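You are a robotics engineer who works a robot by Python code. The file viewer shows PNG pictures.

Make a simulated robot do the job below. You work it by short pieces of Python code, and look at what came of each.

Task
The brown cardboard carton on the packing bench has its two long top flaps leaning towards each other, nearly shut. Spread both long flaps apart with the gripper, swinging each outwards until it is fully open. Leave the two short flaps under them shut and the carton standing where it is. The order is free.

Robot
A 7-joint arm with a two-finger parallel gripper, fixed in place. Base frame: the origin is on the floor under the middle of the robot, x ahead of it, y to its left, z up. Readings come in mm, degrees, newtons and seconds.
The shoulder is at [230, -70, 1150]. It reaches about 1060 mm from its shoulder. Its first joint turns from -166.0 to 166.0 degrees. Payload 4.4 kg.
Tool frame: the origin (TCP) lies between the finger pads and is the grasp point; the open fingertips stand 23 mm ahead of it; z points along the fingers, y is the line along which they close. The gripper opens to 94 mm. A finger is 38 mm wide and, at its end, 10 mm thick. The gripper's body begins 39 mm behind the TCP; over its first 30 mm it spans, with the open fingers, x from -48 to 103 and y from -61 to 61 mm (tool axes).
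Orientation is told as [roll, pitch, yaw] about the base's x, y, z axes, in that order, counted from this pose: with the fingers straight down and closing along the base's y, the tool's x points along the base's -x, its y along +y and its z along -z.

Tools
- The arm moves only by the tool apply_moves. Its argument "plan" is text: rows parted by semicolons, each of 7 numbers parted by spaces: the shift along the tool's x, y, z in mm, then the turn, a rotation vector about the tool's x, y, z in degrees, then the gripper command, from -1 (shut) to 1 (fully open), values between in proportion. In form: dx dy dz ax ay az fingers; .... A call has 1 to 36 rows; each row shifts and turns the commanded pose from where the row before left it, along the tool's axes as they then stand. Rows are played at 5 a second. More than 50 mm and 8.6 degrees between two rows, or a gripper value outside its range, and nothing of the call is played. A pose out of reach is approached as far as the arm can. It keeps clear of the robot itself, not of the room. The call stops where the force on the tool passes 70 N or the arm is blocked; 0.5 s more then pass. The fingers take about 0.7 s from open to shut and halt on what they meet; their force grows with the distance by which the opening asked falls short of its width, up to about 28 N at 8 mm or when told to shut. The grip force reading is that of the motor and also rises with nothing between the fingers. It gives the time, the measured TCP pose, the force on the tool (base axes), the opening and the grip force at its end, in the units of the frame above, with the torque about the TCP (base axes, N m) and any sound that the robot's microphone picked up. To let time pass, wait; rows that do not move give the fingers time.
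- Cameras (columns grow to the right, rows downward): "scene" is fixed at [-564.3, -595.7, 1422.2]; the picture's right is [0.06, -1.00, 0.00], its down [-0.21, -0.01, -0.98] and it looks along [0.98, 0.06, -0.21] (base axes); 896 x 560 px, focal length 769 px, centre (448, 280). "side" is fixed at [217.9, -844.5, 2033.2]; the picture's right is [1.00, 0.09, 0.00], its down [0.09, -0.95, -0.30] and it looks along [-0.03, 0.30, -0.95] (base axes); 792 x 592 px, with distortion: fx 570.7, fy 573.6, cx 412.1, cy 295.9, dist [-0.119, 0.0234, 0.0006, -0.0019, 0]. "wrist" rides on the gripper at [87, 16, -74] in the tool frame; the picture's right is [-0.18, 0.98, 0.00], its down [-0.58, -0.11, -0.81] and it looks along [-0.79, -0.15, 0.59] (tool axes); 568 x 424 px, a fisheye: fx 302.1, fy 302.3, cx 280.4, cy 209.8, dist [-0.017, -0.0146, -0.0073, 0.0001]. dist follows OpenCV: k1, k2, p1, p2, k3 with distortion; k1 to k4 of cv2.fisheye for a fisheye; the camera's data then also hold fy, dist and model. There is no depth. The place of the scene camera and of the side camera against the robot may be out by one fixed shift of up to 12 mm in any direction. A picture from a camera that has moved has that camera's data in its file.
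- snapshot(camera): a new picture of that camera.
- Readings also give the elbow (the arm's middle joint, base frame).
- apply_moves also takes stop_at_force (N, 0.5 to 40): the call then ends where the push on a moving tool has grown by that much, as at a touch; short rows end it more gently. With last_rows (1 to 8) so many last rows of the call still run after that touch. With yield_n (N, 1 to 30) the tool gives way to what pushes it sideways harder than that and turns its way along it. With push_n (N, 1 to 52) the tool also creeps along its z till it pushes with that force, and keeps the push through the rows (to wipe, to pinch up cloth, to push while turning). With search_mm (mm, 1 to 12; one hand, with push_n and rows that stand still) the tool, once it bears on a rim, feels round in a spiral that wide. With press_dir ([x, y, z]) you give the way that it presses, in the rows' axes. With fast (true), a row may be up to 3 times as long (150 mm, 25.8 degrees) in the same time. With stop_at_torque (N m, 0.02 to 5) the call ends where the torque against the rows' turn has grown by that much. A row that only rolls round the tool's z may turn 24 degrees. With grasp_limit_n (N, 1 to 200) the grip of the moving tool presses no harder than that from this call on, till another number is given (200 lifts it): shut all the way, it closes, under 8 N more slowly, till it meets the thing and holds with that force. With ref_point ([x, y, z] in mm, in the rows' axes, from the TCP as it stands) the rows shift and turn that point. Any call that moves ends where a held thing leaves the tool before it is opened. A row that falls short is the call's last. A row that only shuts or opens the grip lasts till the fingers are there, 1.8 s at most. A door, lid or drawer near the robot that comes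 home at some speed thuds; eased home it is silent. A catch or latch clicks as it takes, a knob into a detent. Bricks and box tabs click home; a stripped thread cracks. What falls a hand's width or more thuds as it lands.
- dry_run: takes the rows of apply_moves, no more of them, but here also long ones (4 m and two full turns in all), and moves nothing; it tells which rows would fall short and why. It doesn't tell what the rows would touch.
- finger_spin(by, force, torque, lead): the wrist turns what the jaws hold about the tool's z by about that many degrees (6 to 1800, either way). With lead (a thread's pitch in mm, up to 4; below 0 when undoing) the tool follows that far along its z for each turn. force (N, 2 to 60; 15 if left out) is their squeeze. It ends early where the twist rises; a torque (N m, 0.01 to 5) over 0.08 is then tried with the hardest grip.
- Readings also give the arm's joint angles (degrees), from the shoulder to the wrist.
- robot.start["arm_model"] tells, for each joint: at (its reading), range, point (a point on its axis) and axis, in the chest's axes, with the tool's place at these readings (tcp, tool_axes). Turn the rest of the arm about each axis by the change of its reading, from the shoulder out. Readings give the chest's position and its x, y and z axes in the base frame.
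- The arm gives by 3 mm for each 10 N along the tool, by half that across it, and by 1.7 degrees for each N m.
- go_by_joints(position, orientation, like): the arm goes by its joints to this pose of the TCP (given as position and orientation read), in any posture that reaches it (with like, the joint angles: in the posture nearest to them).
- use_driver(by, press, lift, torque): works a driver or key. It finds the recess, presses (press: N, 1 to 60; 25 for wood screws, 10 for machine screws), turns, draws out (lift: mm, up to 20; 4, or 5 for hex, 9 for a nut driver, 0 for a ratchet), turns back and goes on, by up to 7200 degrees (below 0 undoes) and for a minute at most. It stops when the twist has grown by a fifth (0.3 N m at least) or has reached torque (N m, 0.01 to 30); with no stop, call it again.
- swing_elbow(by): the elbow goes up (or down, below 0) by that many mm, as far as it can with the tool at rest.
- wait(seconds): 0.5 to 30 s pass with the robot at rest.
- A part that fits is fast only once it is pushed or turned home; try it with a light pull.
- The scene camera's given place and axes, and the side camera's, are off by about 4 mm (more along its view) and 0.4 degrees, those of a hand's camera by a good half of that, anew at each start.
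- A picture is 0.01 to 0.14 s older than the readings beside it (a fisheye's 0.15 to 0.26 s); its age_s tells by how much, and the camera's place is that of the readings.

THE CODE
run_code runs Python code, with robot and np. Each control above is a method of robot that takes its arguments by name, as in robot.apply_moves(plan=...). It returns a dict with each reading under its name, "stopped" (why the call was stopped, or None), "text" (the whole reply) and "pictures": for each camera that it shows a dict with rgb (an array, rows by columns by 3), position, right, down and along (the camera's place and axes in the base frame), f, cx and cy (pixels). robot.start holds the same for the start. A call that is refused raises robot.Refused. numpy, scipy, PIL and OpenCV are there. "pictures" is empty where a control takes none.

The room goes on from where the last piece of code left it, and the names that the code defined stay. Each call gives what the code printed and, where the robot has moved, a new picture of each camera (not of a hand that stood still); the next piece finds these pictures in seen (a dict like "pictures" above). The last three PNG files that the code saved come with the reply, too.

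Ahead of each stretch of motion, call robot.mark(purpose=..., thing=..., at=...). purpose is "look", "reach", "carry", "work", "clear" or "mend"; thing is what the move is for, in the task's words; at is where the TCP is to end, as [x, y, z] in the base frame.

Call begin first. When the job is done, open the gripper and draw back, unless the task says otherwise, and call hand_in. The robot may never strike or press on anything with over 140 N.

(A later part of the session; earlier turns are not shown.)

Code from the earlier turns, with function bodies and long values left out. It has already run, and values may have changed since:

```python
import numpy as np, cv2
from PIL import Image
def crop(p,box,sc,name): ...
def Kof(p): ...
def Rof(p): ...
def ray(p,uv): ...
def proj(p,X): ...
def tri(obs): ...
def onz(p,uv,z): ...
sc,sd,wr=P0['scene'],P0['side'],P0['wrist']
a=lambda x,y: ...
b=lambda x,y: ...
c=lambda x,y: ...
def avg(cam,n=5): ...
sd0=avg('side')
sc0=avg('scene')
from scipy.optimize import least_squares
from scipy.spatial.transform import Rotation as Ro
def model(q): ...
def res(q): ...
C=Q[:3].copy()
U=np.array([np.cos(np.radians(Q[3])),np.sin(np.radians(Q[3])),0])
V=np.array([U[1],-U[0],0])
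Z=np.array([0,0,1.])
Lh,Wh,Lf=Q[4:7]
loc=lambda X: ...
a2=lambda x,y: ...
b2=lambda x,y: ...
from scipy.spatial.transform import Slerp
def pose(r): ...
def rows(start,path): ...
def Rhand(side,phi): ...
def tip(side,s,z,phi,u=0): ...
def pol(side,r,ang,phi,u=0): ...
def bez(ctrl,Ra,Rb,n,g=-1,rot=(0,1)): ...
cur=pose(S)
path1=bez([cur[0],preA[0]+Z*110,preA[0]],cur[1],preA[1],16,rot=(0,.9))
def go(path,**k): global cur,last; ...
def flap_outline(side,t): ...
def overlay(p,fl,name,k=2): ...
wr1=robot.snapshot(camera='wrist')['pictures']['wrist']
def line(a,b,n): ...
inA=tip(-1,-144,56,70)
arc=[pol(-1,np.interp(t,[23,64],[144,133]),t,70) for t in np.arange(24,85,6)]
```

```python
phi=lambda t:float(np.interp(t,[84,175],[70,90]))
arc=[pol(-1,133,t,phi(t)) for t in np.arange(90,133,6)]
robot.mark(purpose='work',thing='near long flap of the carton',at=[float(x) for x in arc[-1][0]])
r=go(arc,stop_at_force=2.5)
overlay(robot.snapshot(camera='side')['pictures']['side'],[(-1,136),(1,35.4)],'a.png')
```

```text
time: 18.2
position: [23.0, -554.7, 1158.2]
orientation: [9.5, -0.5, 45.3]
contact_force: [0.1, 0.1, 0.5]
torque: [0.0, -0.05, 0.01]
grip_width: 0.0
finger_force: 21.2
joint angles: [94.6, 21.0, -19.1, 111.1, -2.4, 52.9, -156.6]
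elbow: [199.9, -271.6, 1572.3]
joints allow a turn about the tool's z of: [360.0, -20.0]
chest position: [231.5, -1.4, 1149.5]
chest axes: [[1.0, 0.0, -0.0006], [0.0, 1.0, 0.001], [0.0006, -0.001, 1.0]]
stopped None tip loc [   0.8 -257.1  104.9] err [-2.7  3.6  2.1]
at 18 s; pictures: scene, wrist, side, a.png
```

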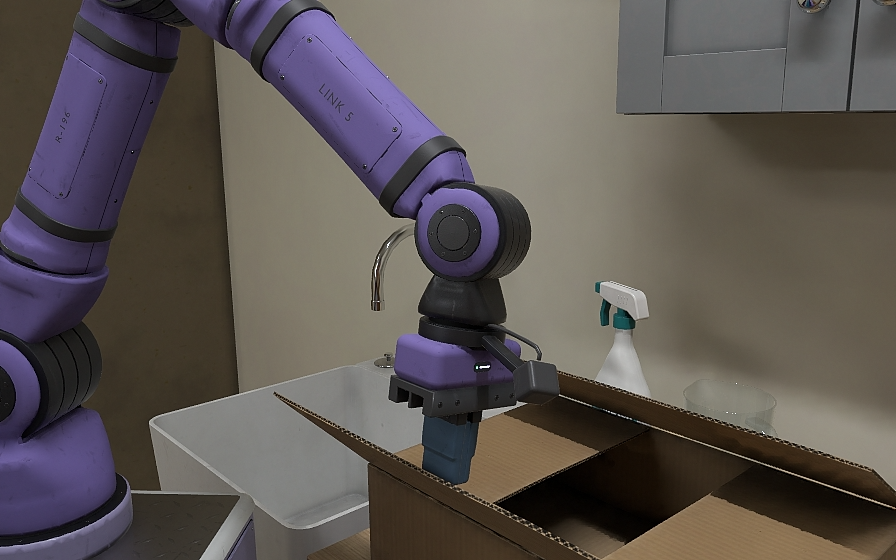

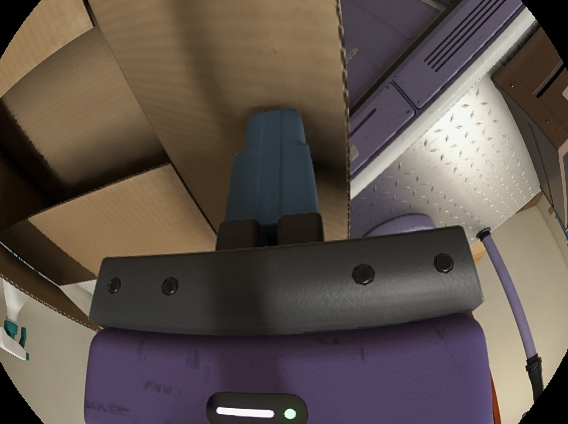

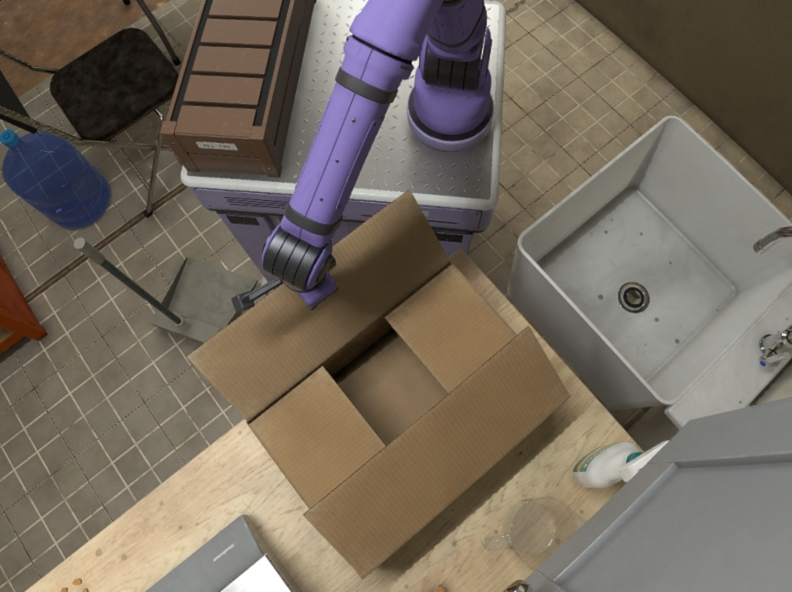

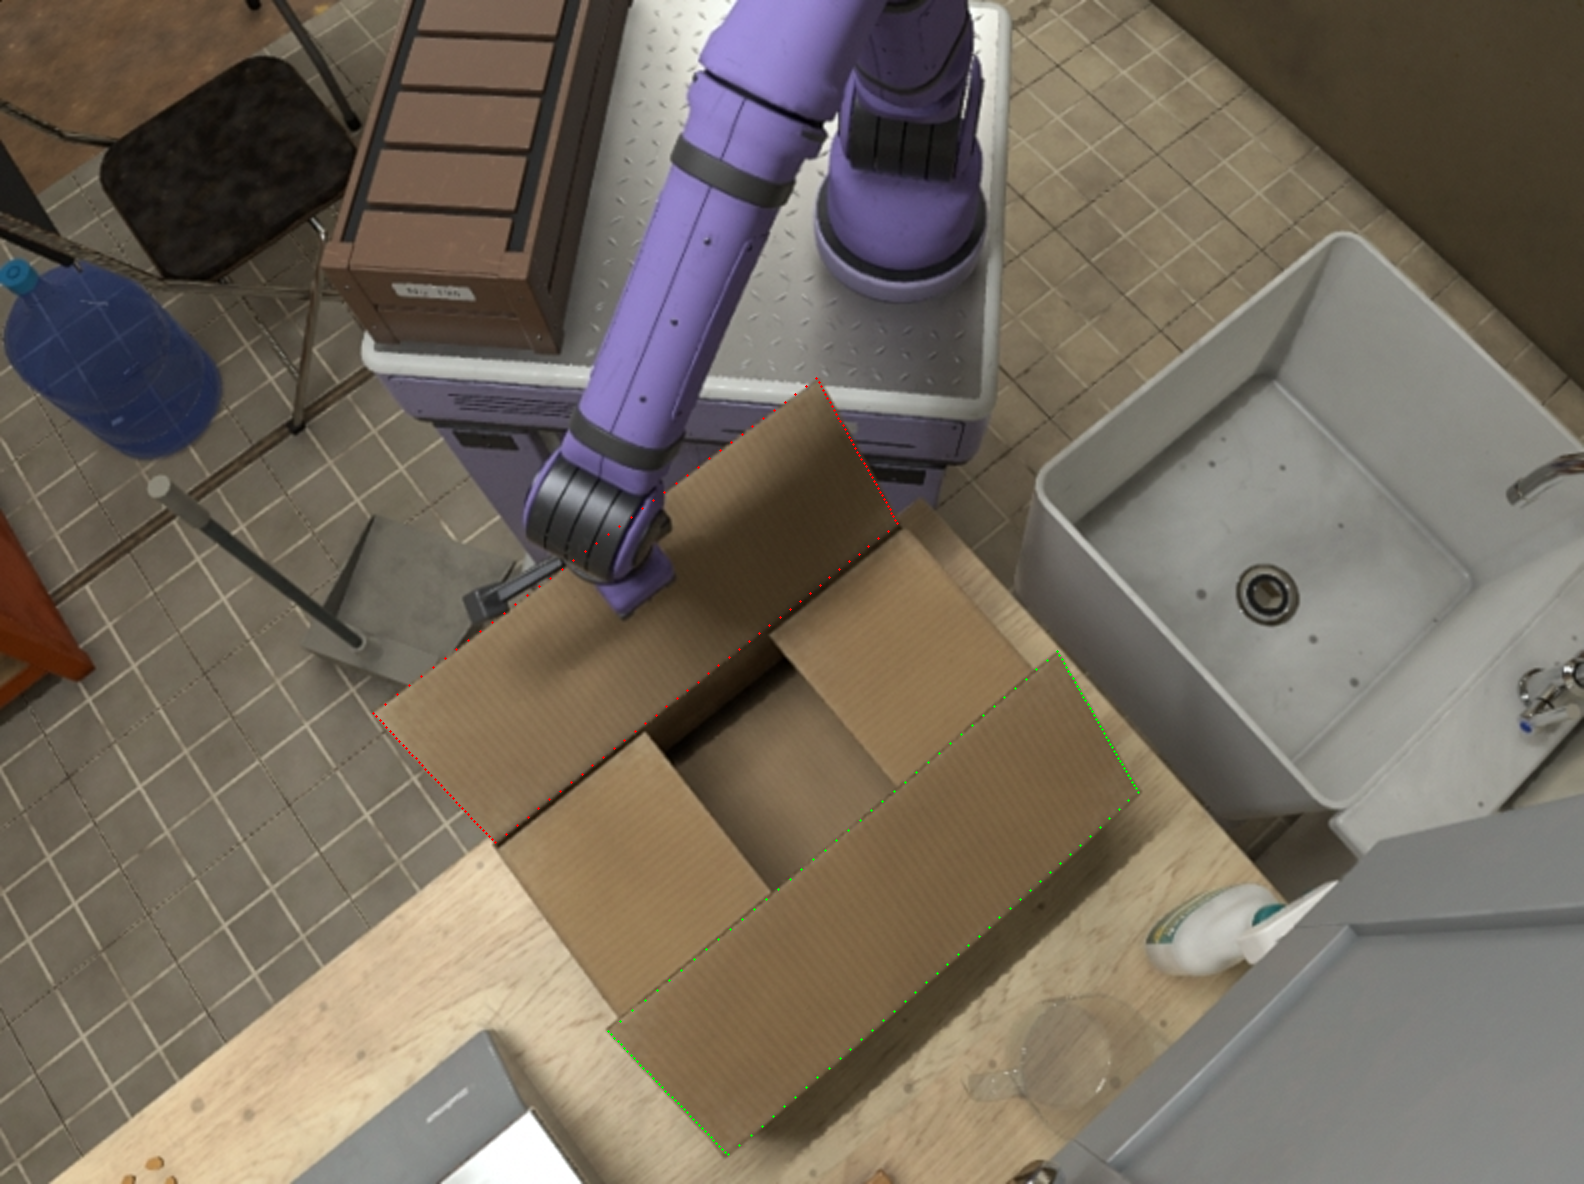

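```python
w=robot.wait(seconds=1);print(w['contact_force'],w['torque'],w['position']);cur=pose(w)
arc=[pol(-1,133,t,81) for t in np.arange(138,157,6)]
print(robot.dry_run(plan=rows(cur,[pol(-1,133,t,81) for t in np.arange(138,210,6)]))['text'])
robot.mark(purpose='work',thing='near long flap of the carton',at=[float(x) for x in arc[-1][0]])
r=go(arc,stop_at_force=2.0)
overlay(robot.snapshot(camera='scene')['pictures']['scene'],[(-1,158),(1,35.4)],'a.png')
```

```text
[0.7, -0.2, 0.1] [0.01, -0.02, -0.01] [22.9, -554.8, 1158.2]
every row is in reach
time: 21.5
position: [10.8, -544.4, 1128.2]
orientation: [8.9, 0.3, 45.3]
contact_force: [0.5, -0.1, 0.9]
torque: [0.01, -0.03, -0.02]
grip_width: 0.0
finger_force: 20.8
joint angles: [96.5, 22.6, -19.0, 113.7, -1.6, 47.7, -158.5]
elbow: [191.8, -283.6, 1564.7]
joints allow a turn about the tool's z of: [360.0, -60.0]
chest position: [231.5, -1.4, 1149.5]
chest axes: [[1.0, 0.0, -0.0006], [0.0, 1.0, 0.001], [0.0006, -0.001, 1.0]]
stopped in row 4: the force on the tool changed by as much as was asked; the commanded pose now lies on the row's line, as far along as the tool got
stopped stopped in row 4: the force on the tool changed by as much as was asked; the commanded pose now lies on the row's line, as far along as the tool got tip loc [  -0.8 -272.8   74.9] err [ 8.3 -9.1 16.8]
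at 21 s; pictures: scene, wrist, side, a.png
```

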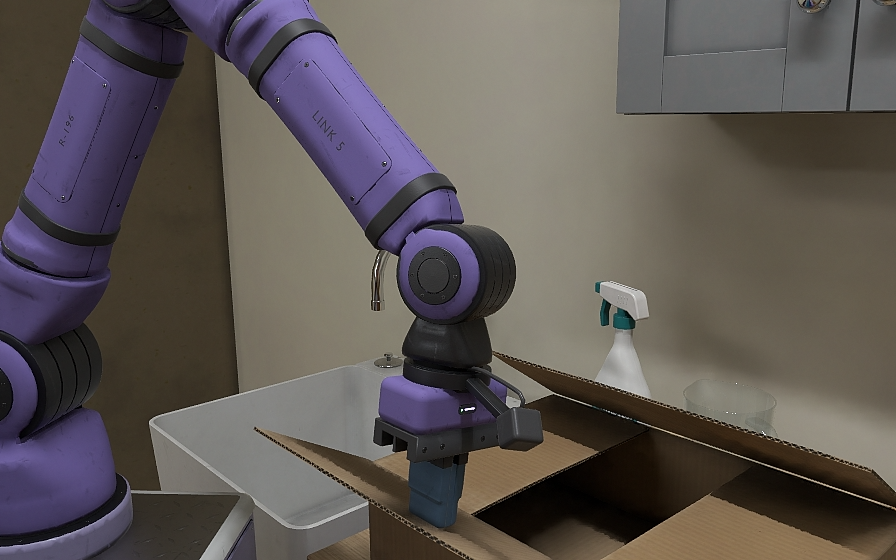

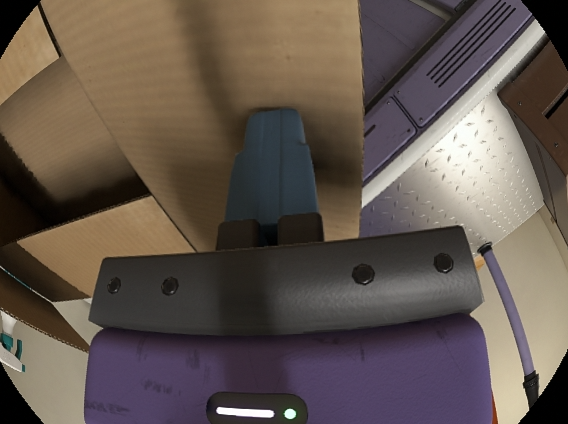

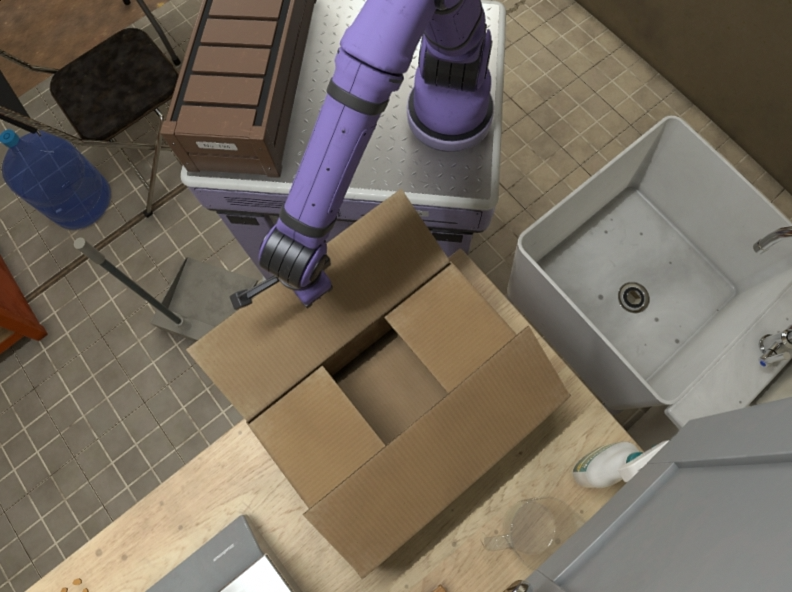

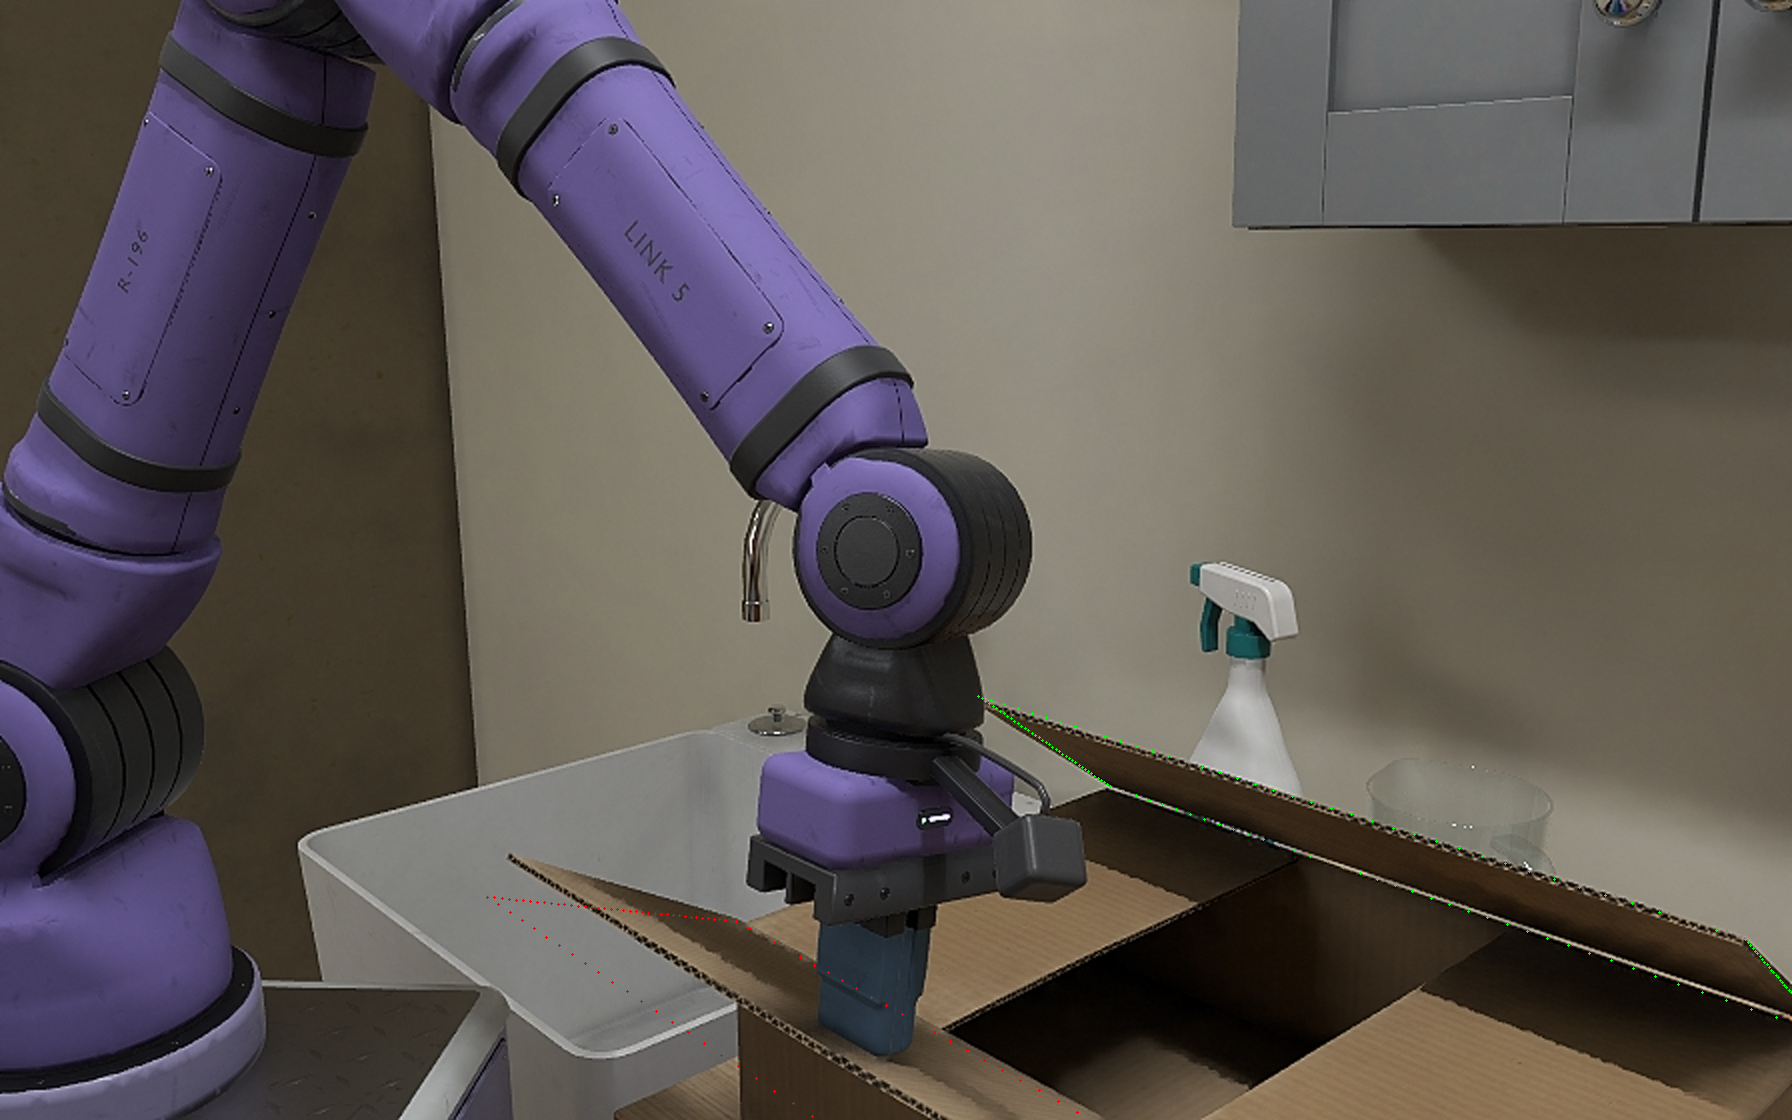

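```python
w=robot.wait(seconds=1);print(w['contact_force'],w['torque'],w['position']);cur=pose(w)
sc2=avg('scene');sd2=avg('side')
def ang(side,end,p,uv):
    f=lambda t:proj(p,C+side*Wh*V+end*Lh*U+Lf*(-side*V*np.cos(np.radians(t[0]))+Z*np.sin(np.radians(t[0]))))[0]-uv
    s=least_squares(f,[130]);return s.x,s.fun
print(ang(-1,1,sc,(254.5,428)),ang(-1,1,sc,(274,392.5)))
def diff(p,q,name):
    A=p['rgb'].astype(float).mean(2);B=q['rgb'].astype(float).mean(2);B*=np.median(A/(B+1e-3))
    Image.fromarray(np.clip(128+3*(A-B),0,255).astype(np.uint8)).resize((A.shape[1]*2,A.shape[0]*2)).save(name)
diff(sc2,sc0,'a.png');diff(sd2,sd0,'b.png')
```

```text
[0.5, -0.2, 0.6] [0.0, 0.0, 0.0] [10.8, -544.4, 1128.2]
(array([150.1]), array([-3.3, -1.4])) (array([136.]), array([-2.8, -1.9]))
at 22 s; pictures: scene, wrist, side, a.png, b.png
```

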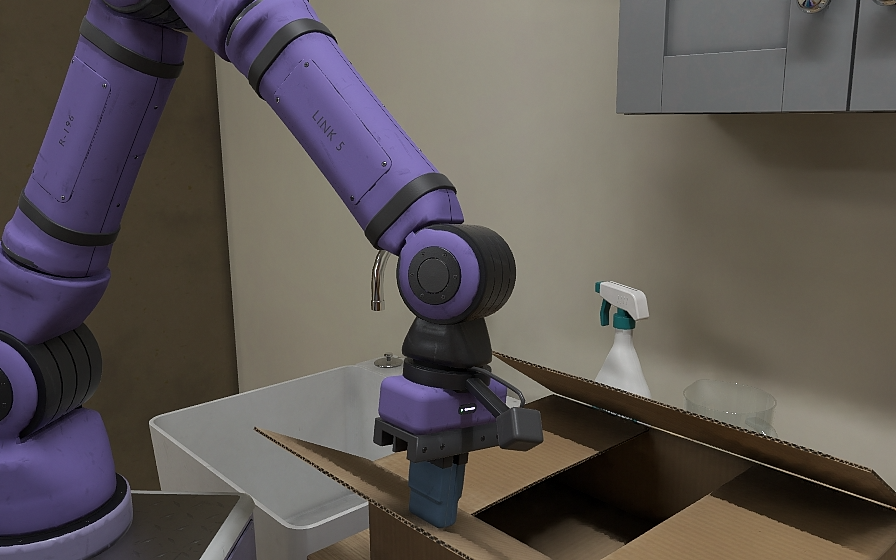

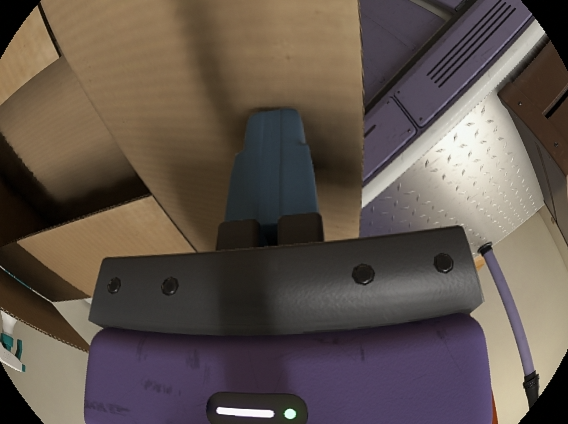

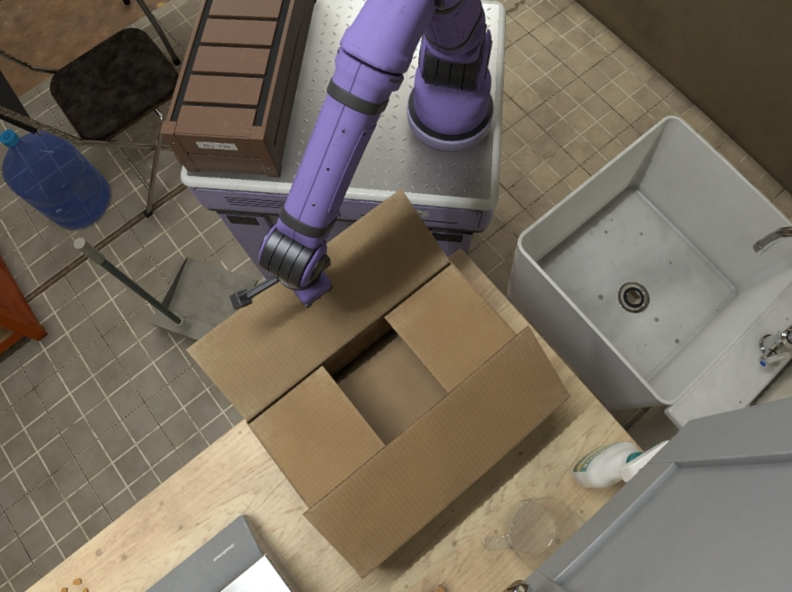

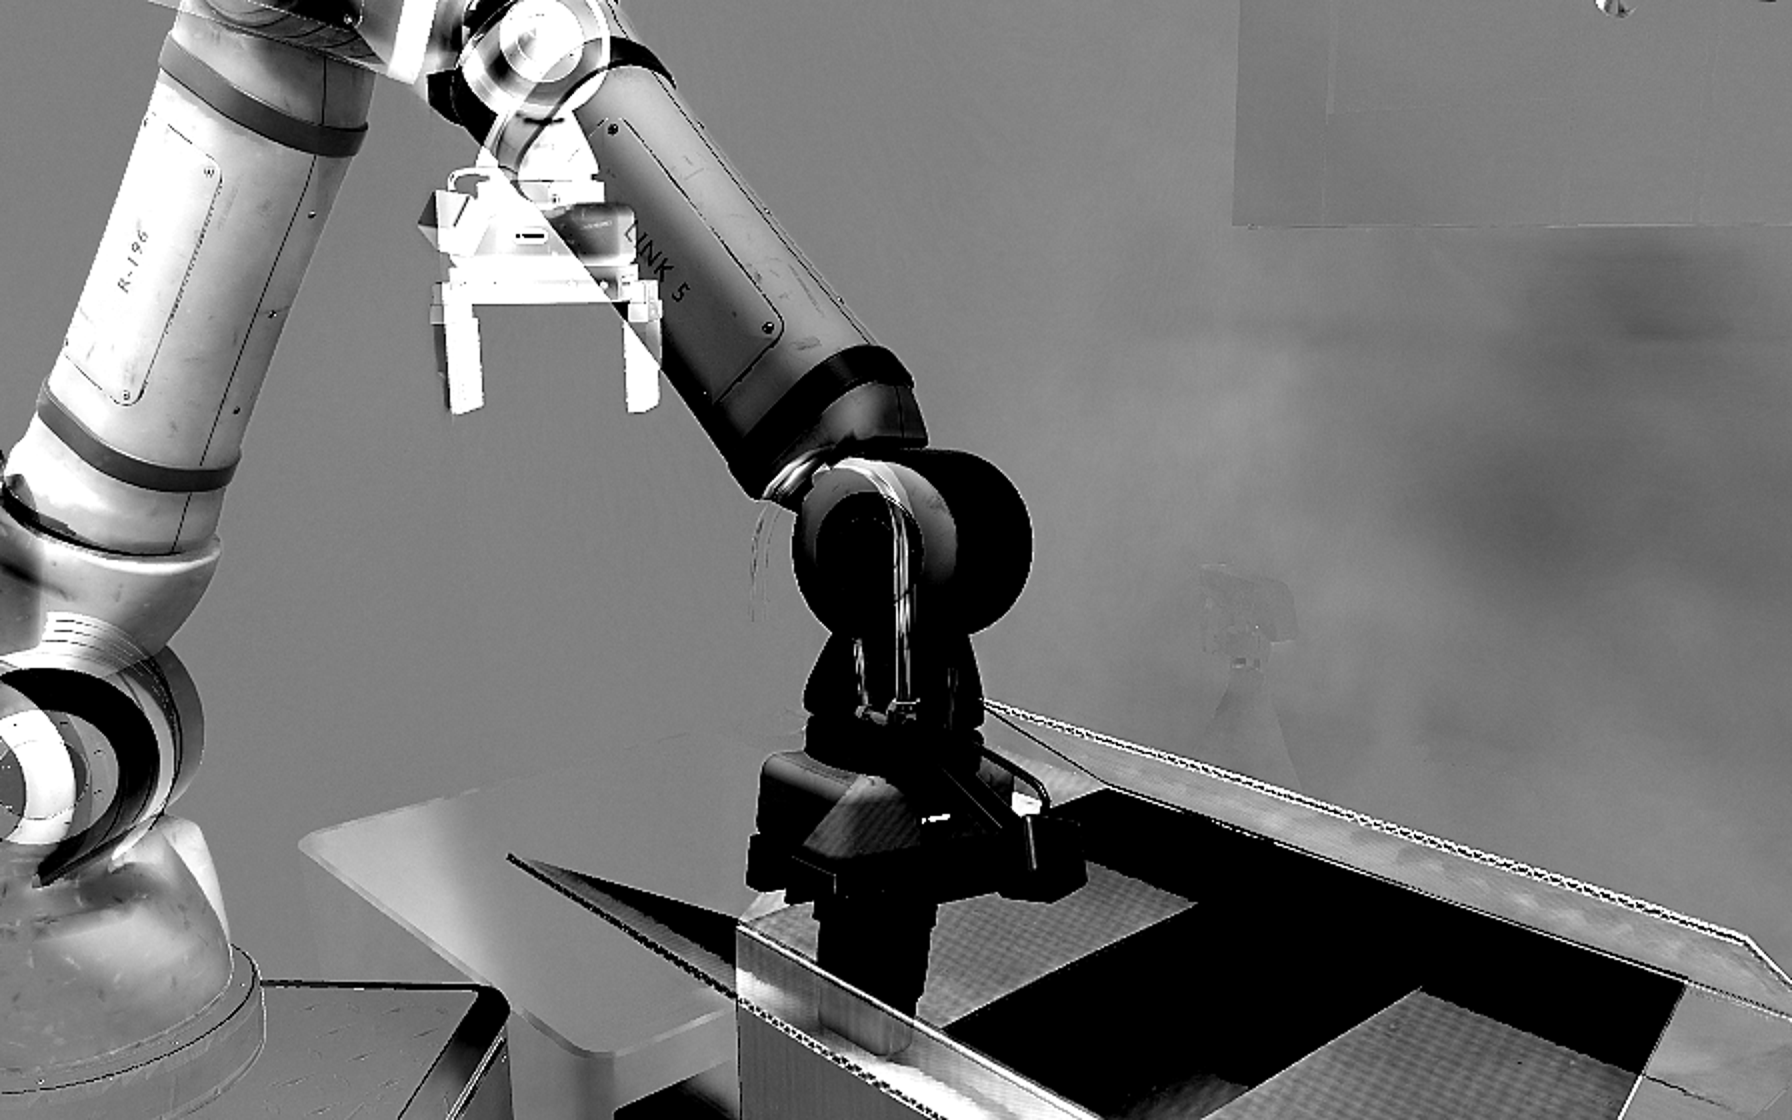

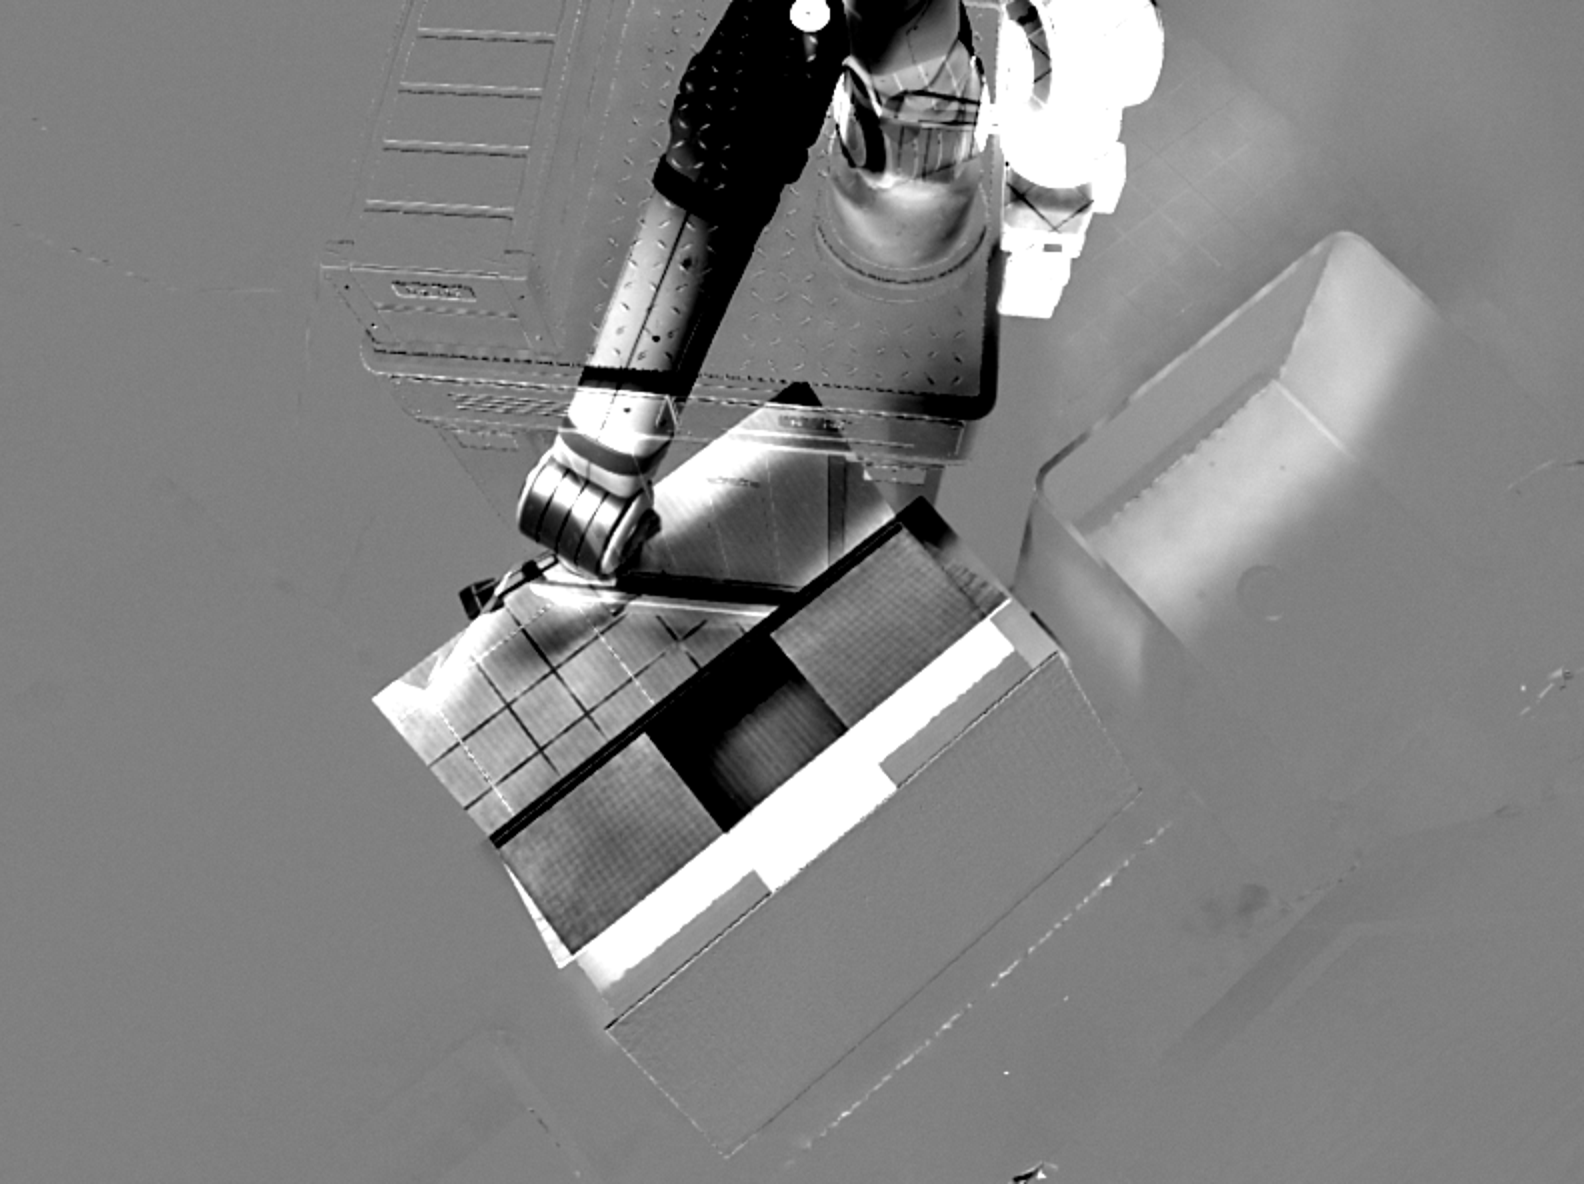

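```python
t=np.radians(149);d=-V*np.sin(t)+Z*np.cos(t)
tg=(cur[0]+6*d,cur[1],-1)
robot.mark(purpose='work',thing='near long flap of the carton',at=[float(x) for x in tg[0]])
r=go(line(cur,tg,2)+[tg]*3)
sc3=avg('scene');diff(sc3,sc2,'a.png')
```

```text
time: 23.5
position: [9.1, -542.6, 1124.7]
orientation: [9.1, 0.3, 45.2]
contact_force: [-1.5, 1.5, 7.0]
mean force: [-1.44, 0.93, 6.35]
torque: [0.11, 0.07, 0.0]
grip_width: 0.0
finger_force: 20.9
joint angles: [96.7, 22.7, -19.2, 114.0, -1.8, 47.3, -158.7]
elbow: [191.0, -282.8, 1565.1]
joints allow a turn about the tool's z of: [360.0, -60.0]
chest position: [231.2, -0.4, 1149.2]
chest axes: [[1.0, 0.0, -0.0006], [0.0, 1.0, 0.0008], [0.0006, -0.0008, 1.0]]
stopped None tip loc [  -0.7 -275.4   71.4] err [ 0.5 -0.4  1.6]
at 24 s; pictures: scene, wrist, side, a.png
```

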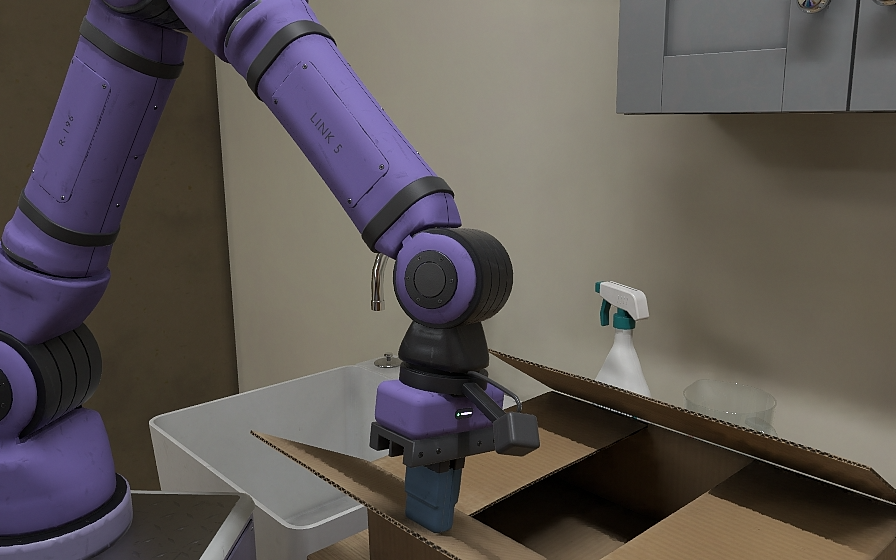

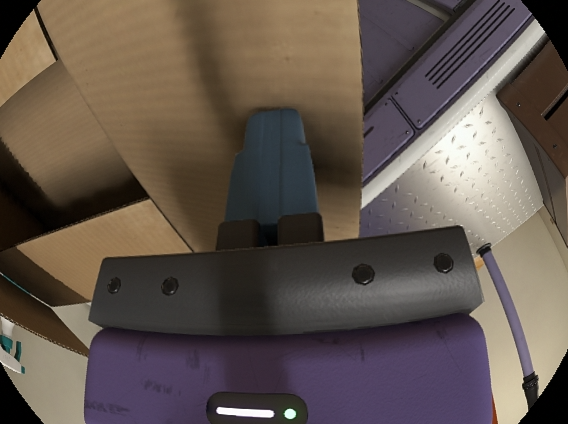

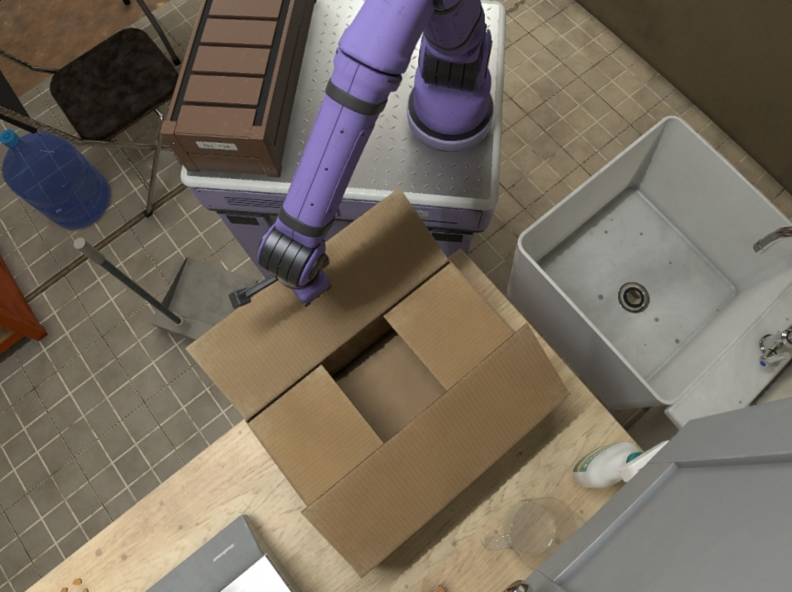

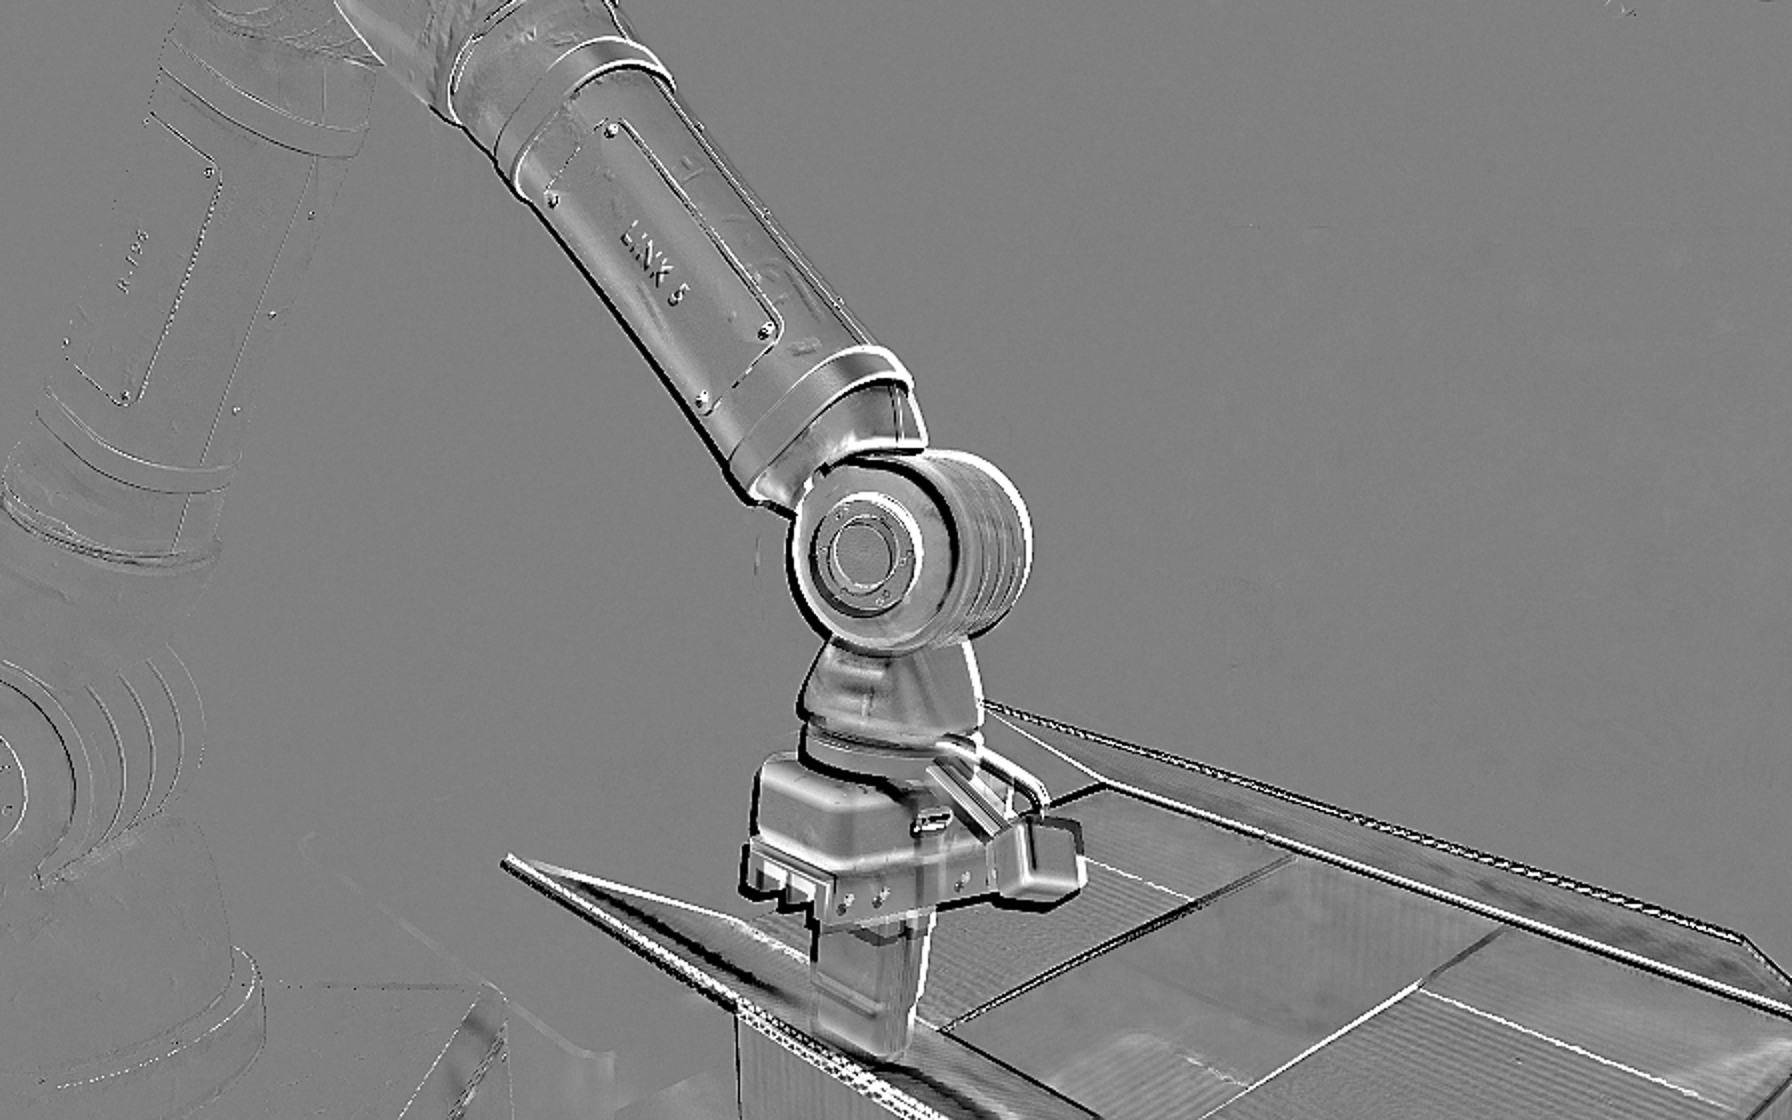

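```python
wp=tip(-1,30,140,90)
robot.mark(purpose='clear',thing='near long flap of the carton',at=[float(x) for x in wp[0]])
p1=(cur[0]-7*d,cur[1],-1)
r=go(line(cur,p1,3)+bez([p1[0],p1[0]-45*d,wp[0]],cur[1],wp[1],6))
sc4=avg('scene');sd4=avg('side');wr4=avg('wrist');diff(sc4,sc2,'a.png')
overlay(sd4,[(-1,150),(1,150),(1,140)],'b.png')
crop(wr4,(0,200,200,424),5,'c.png')
```

```text
time: 25.8
position: [64.4, -596.1, 1196.0]
orientation: [0.1, -0.1, 45.2]
contact_force: [0.2, 0.6, 0.0]
torque: [0.01, -0.02, 0.01]
grip_width: 0.0
finger_force: 21.3
joint angles: [95.5, 19.3, -14.9, 106.5, 5.9, 55.1, -158.2]
elbow: [198.4, -259.1, 1578.5]
joints allow a turn about the tool's z of: [360.0, -20.0]
chest position: [231.3, -0.6, 1149.2]
chest axes: [[1.0, 0.0, -0.0006], [0.0, 1.0, 0.0011], [0.0006, -0.0011, 1.0]]
stopped None tip loc [   0.5 -194.8  142.4] err [-0.5  1.2 -1.6]
at 26 s; pictures: scene, wrist, side, a.png, b.png, c.png
```

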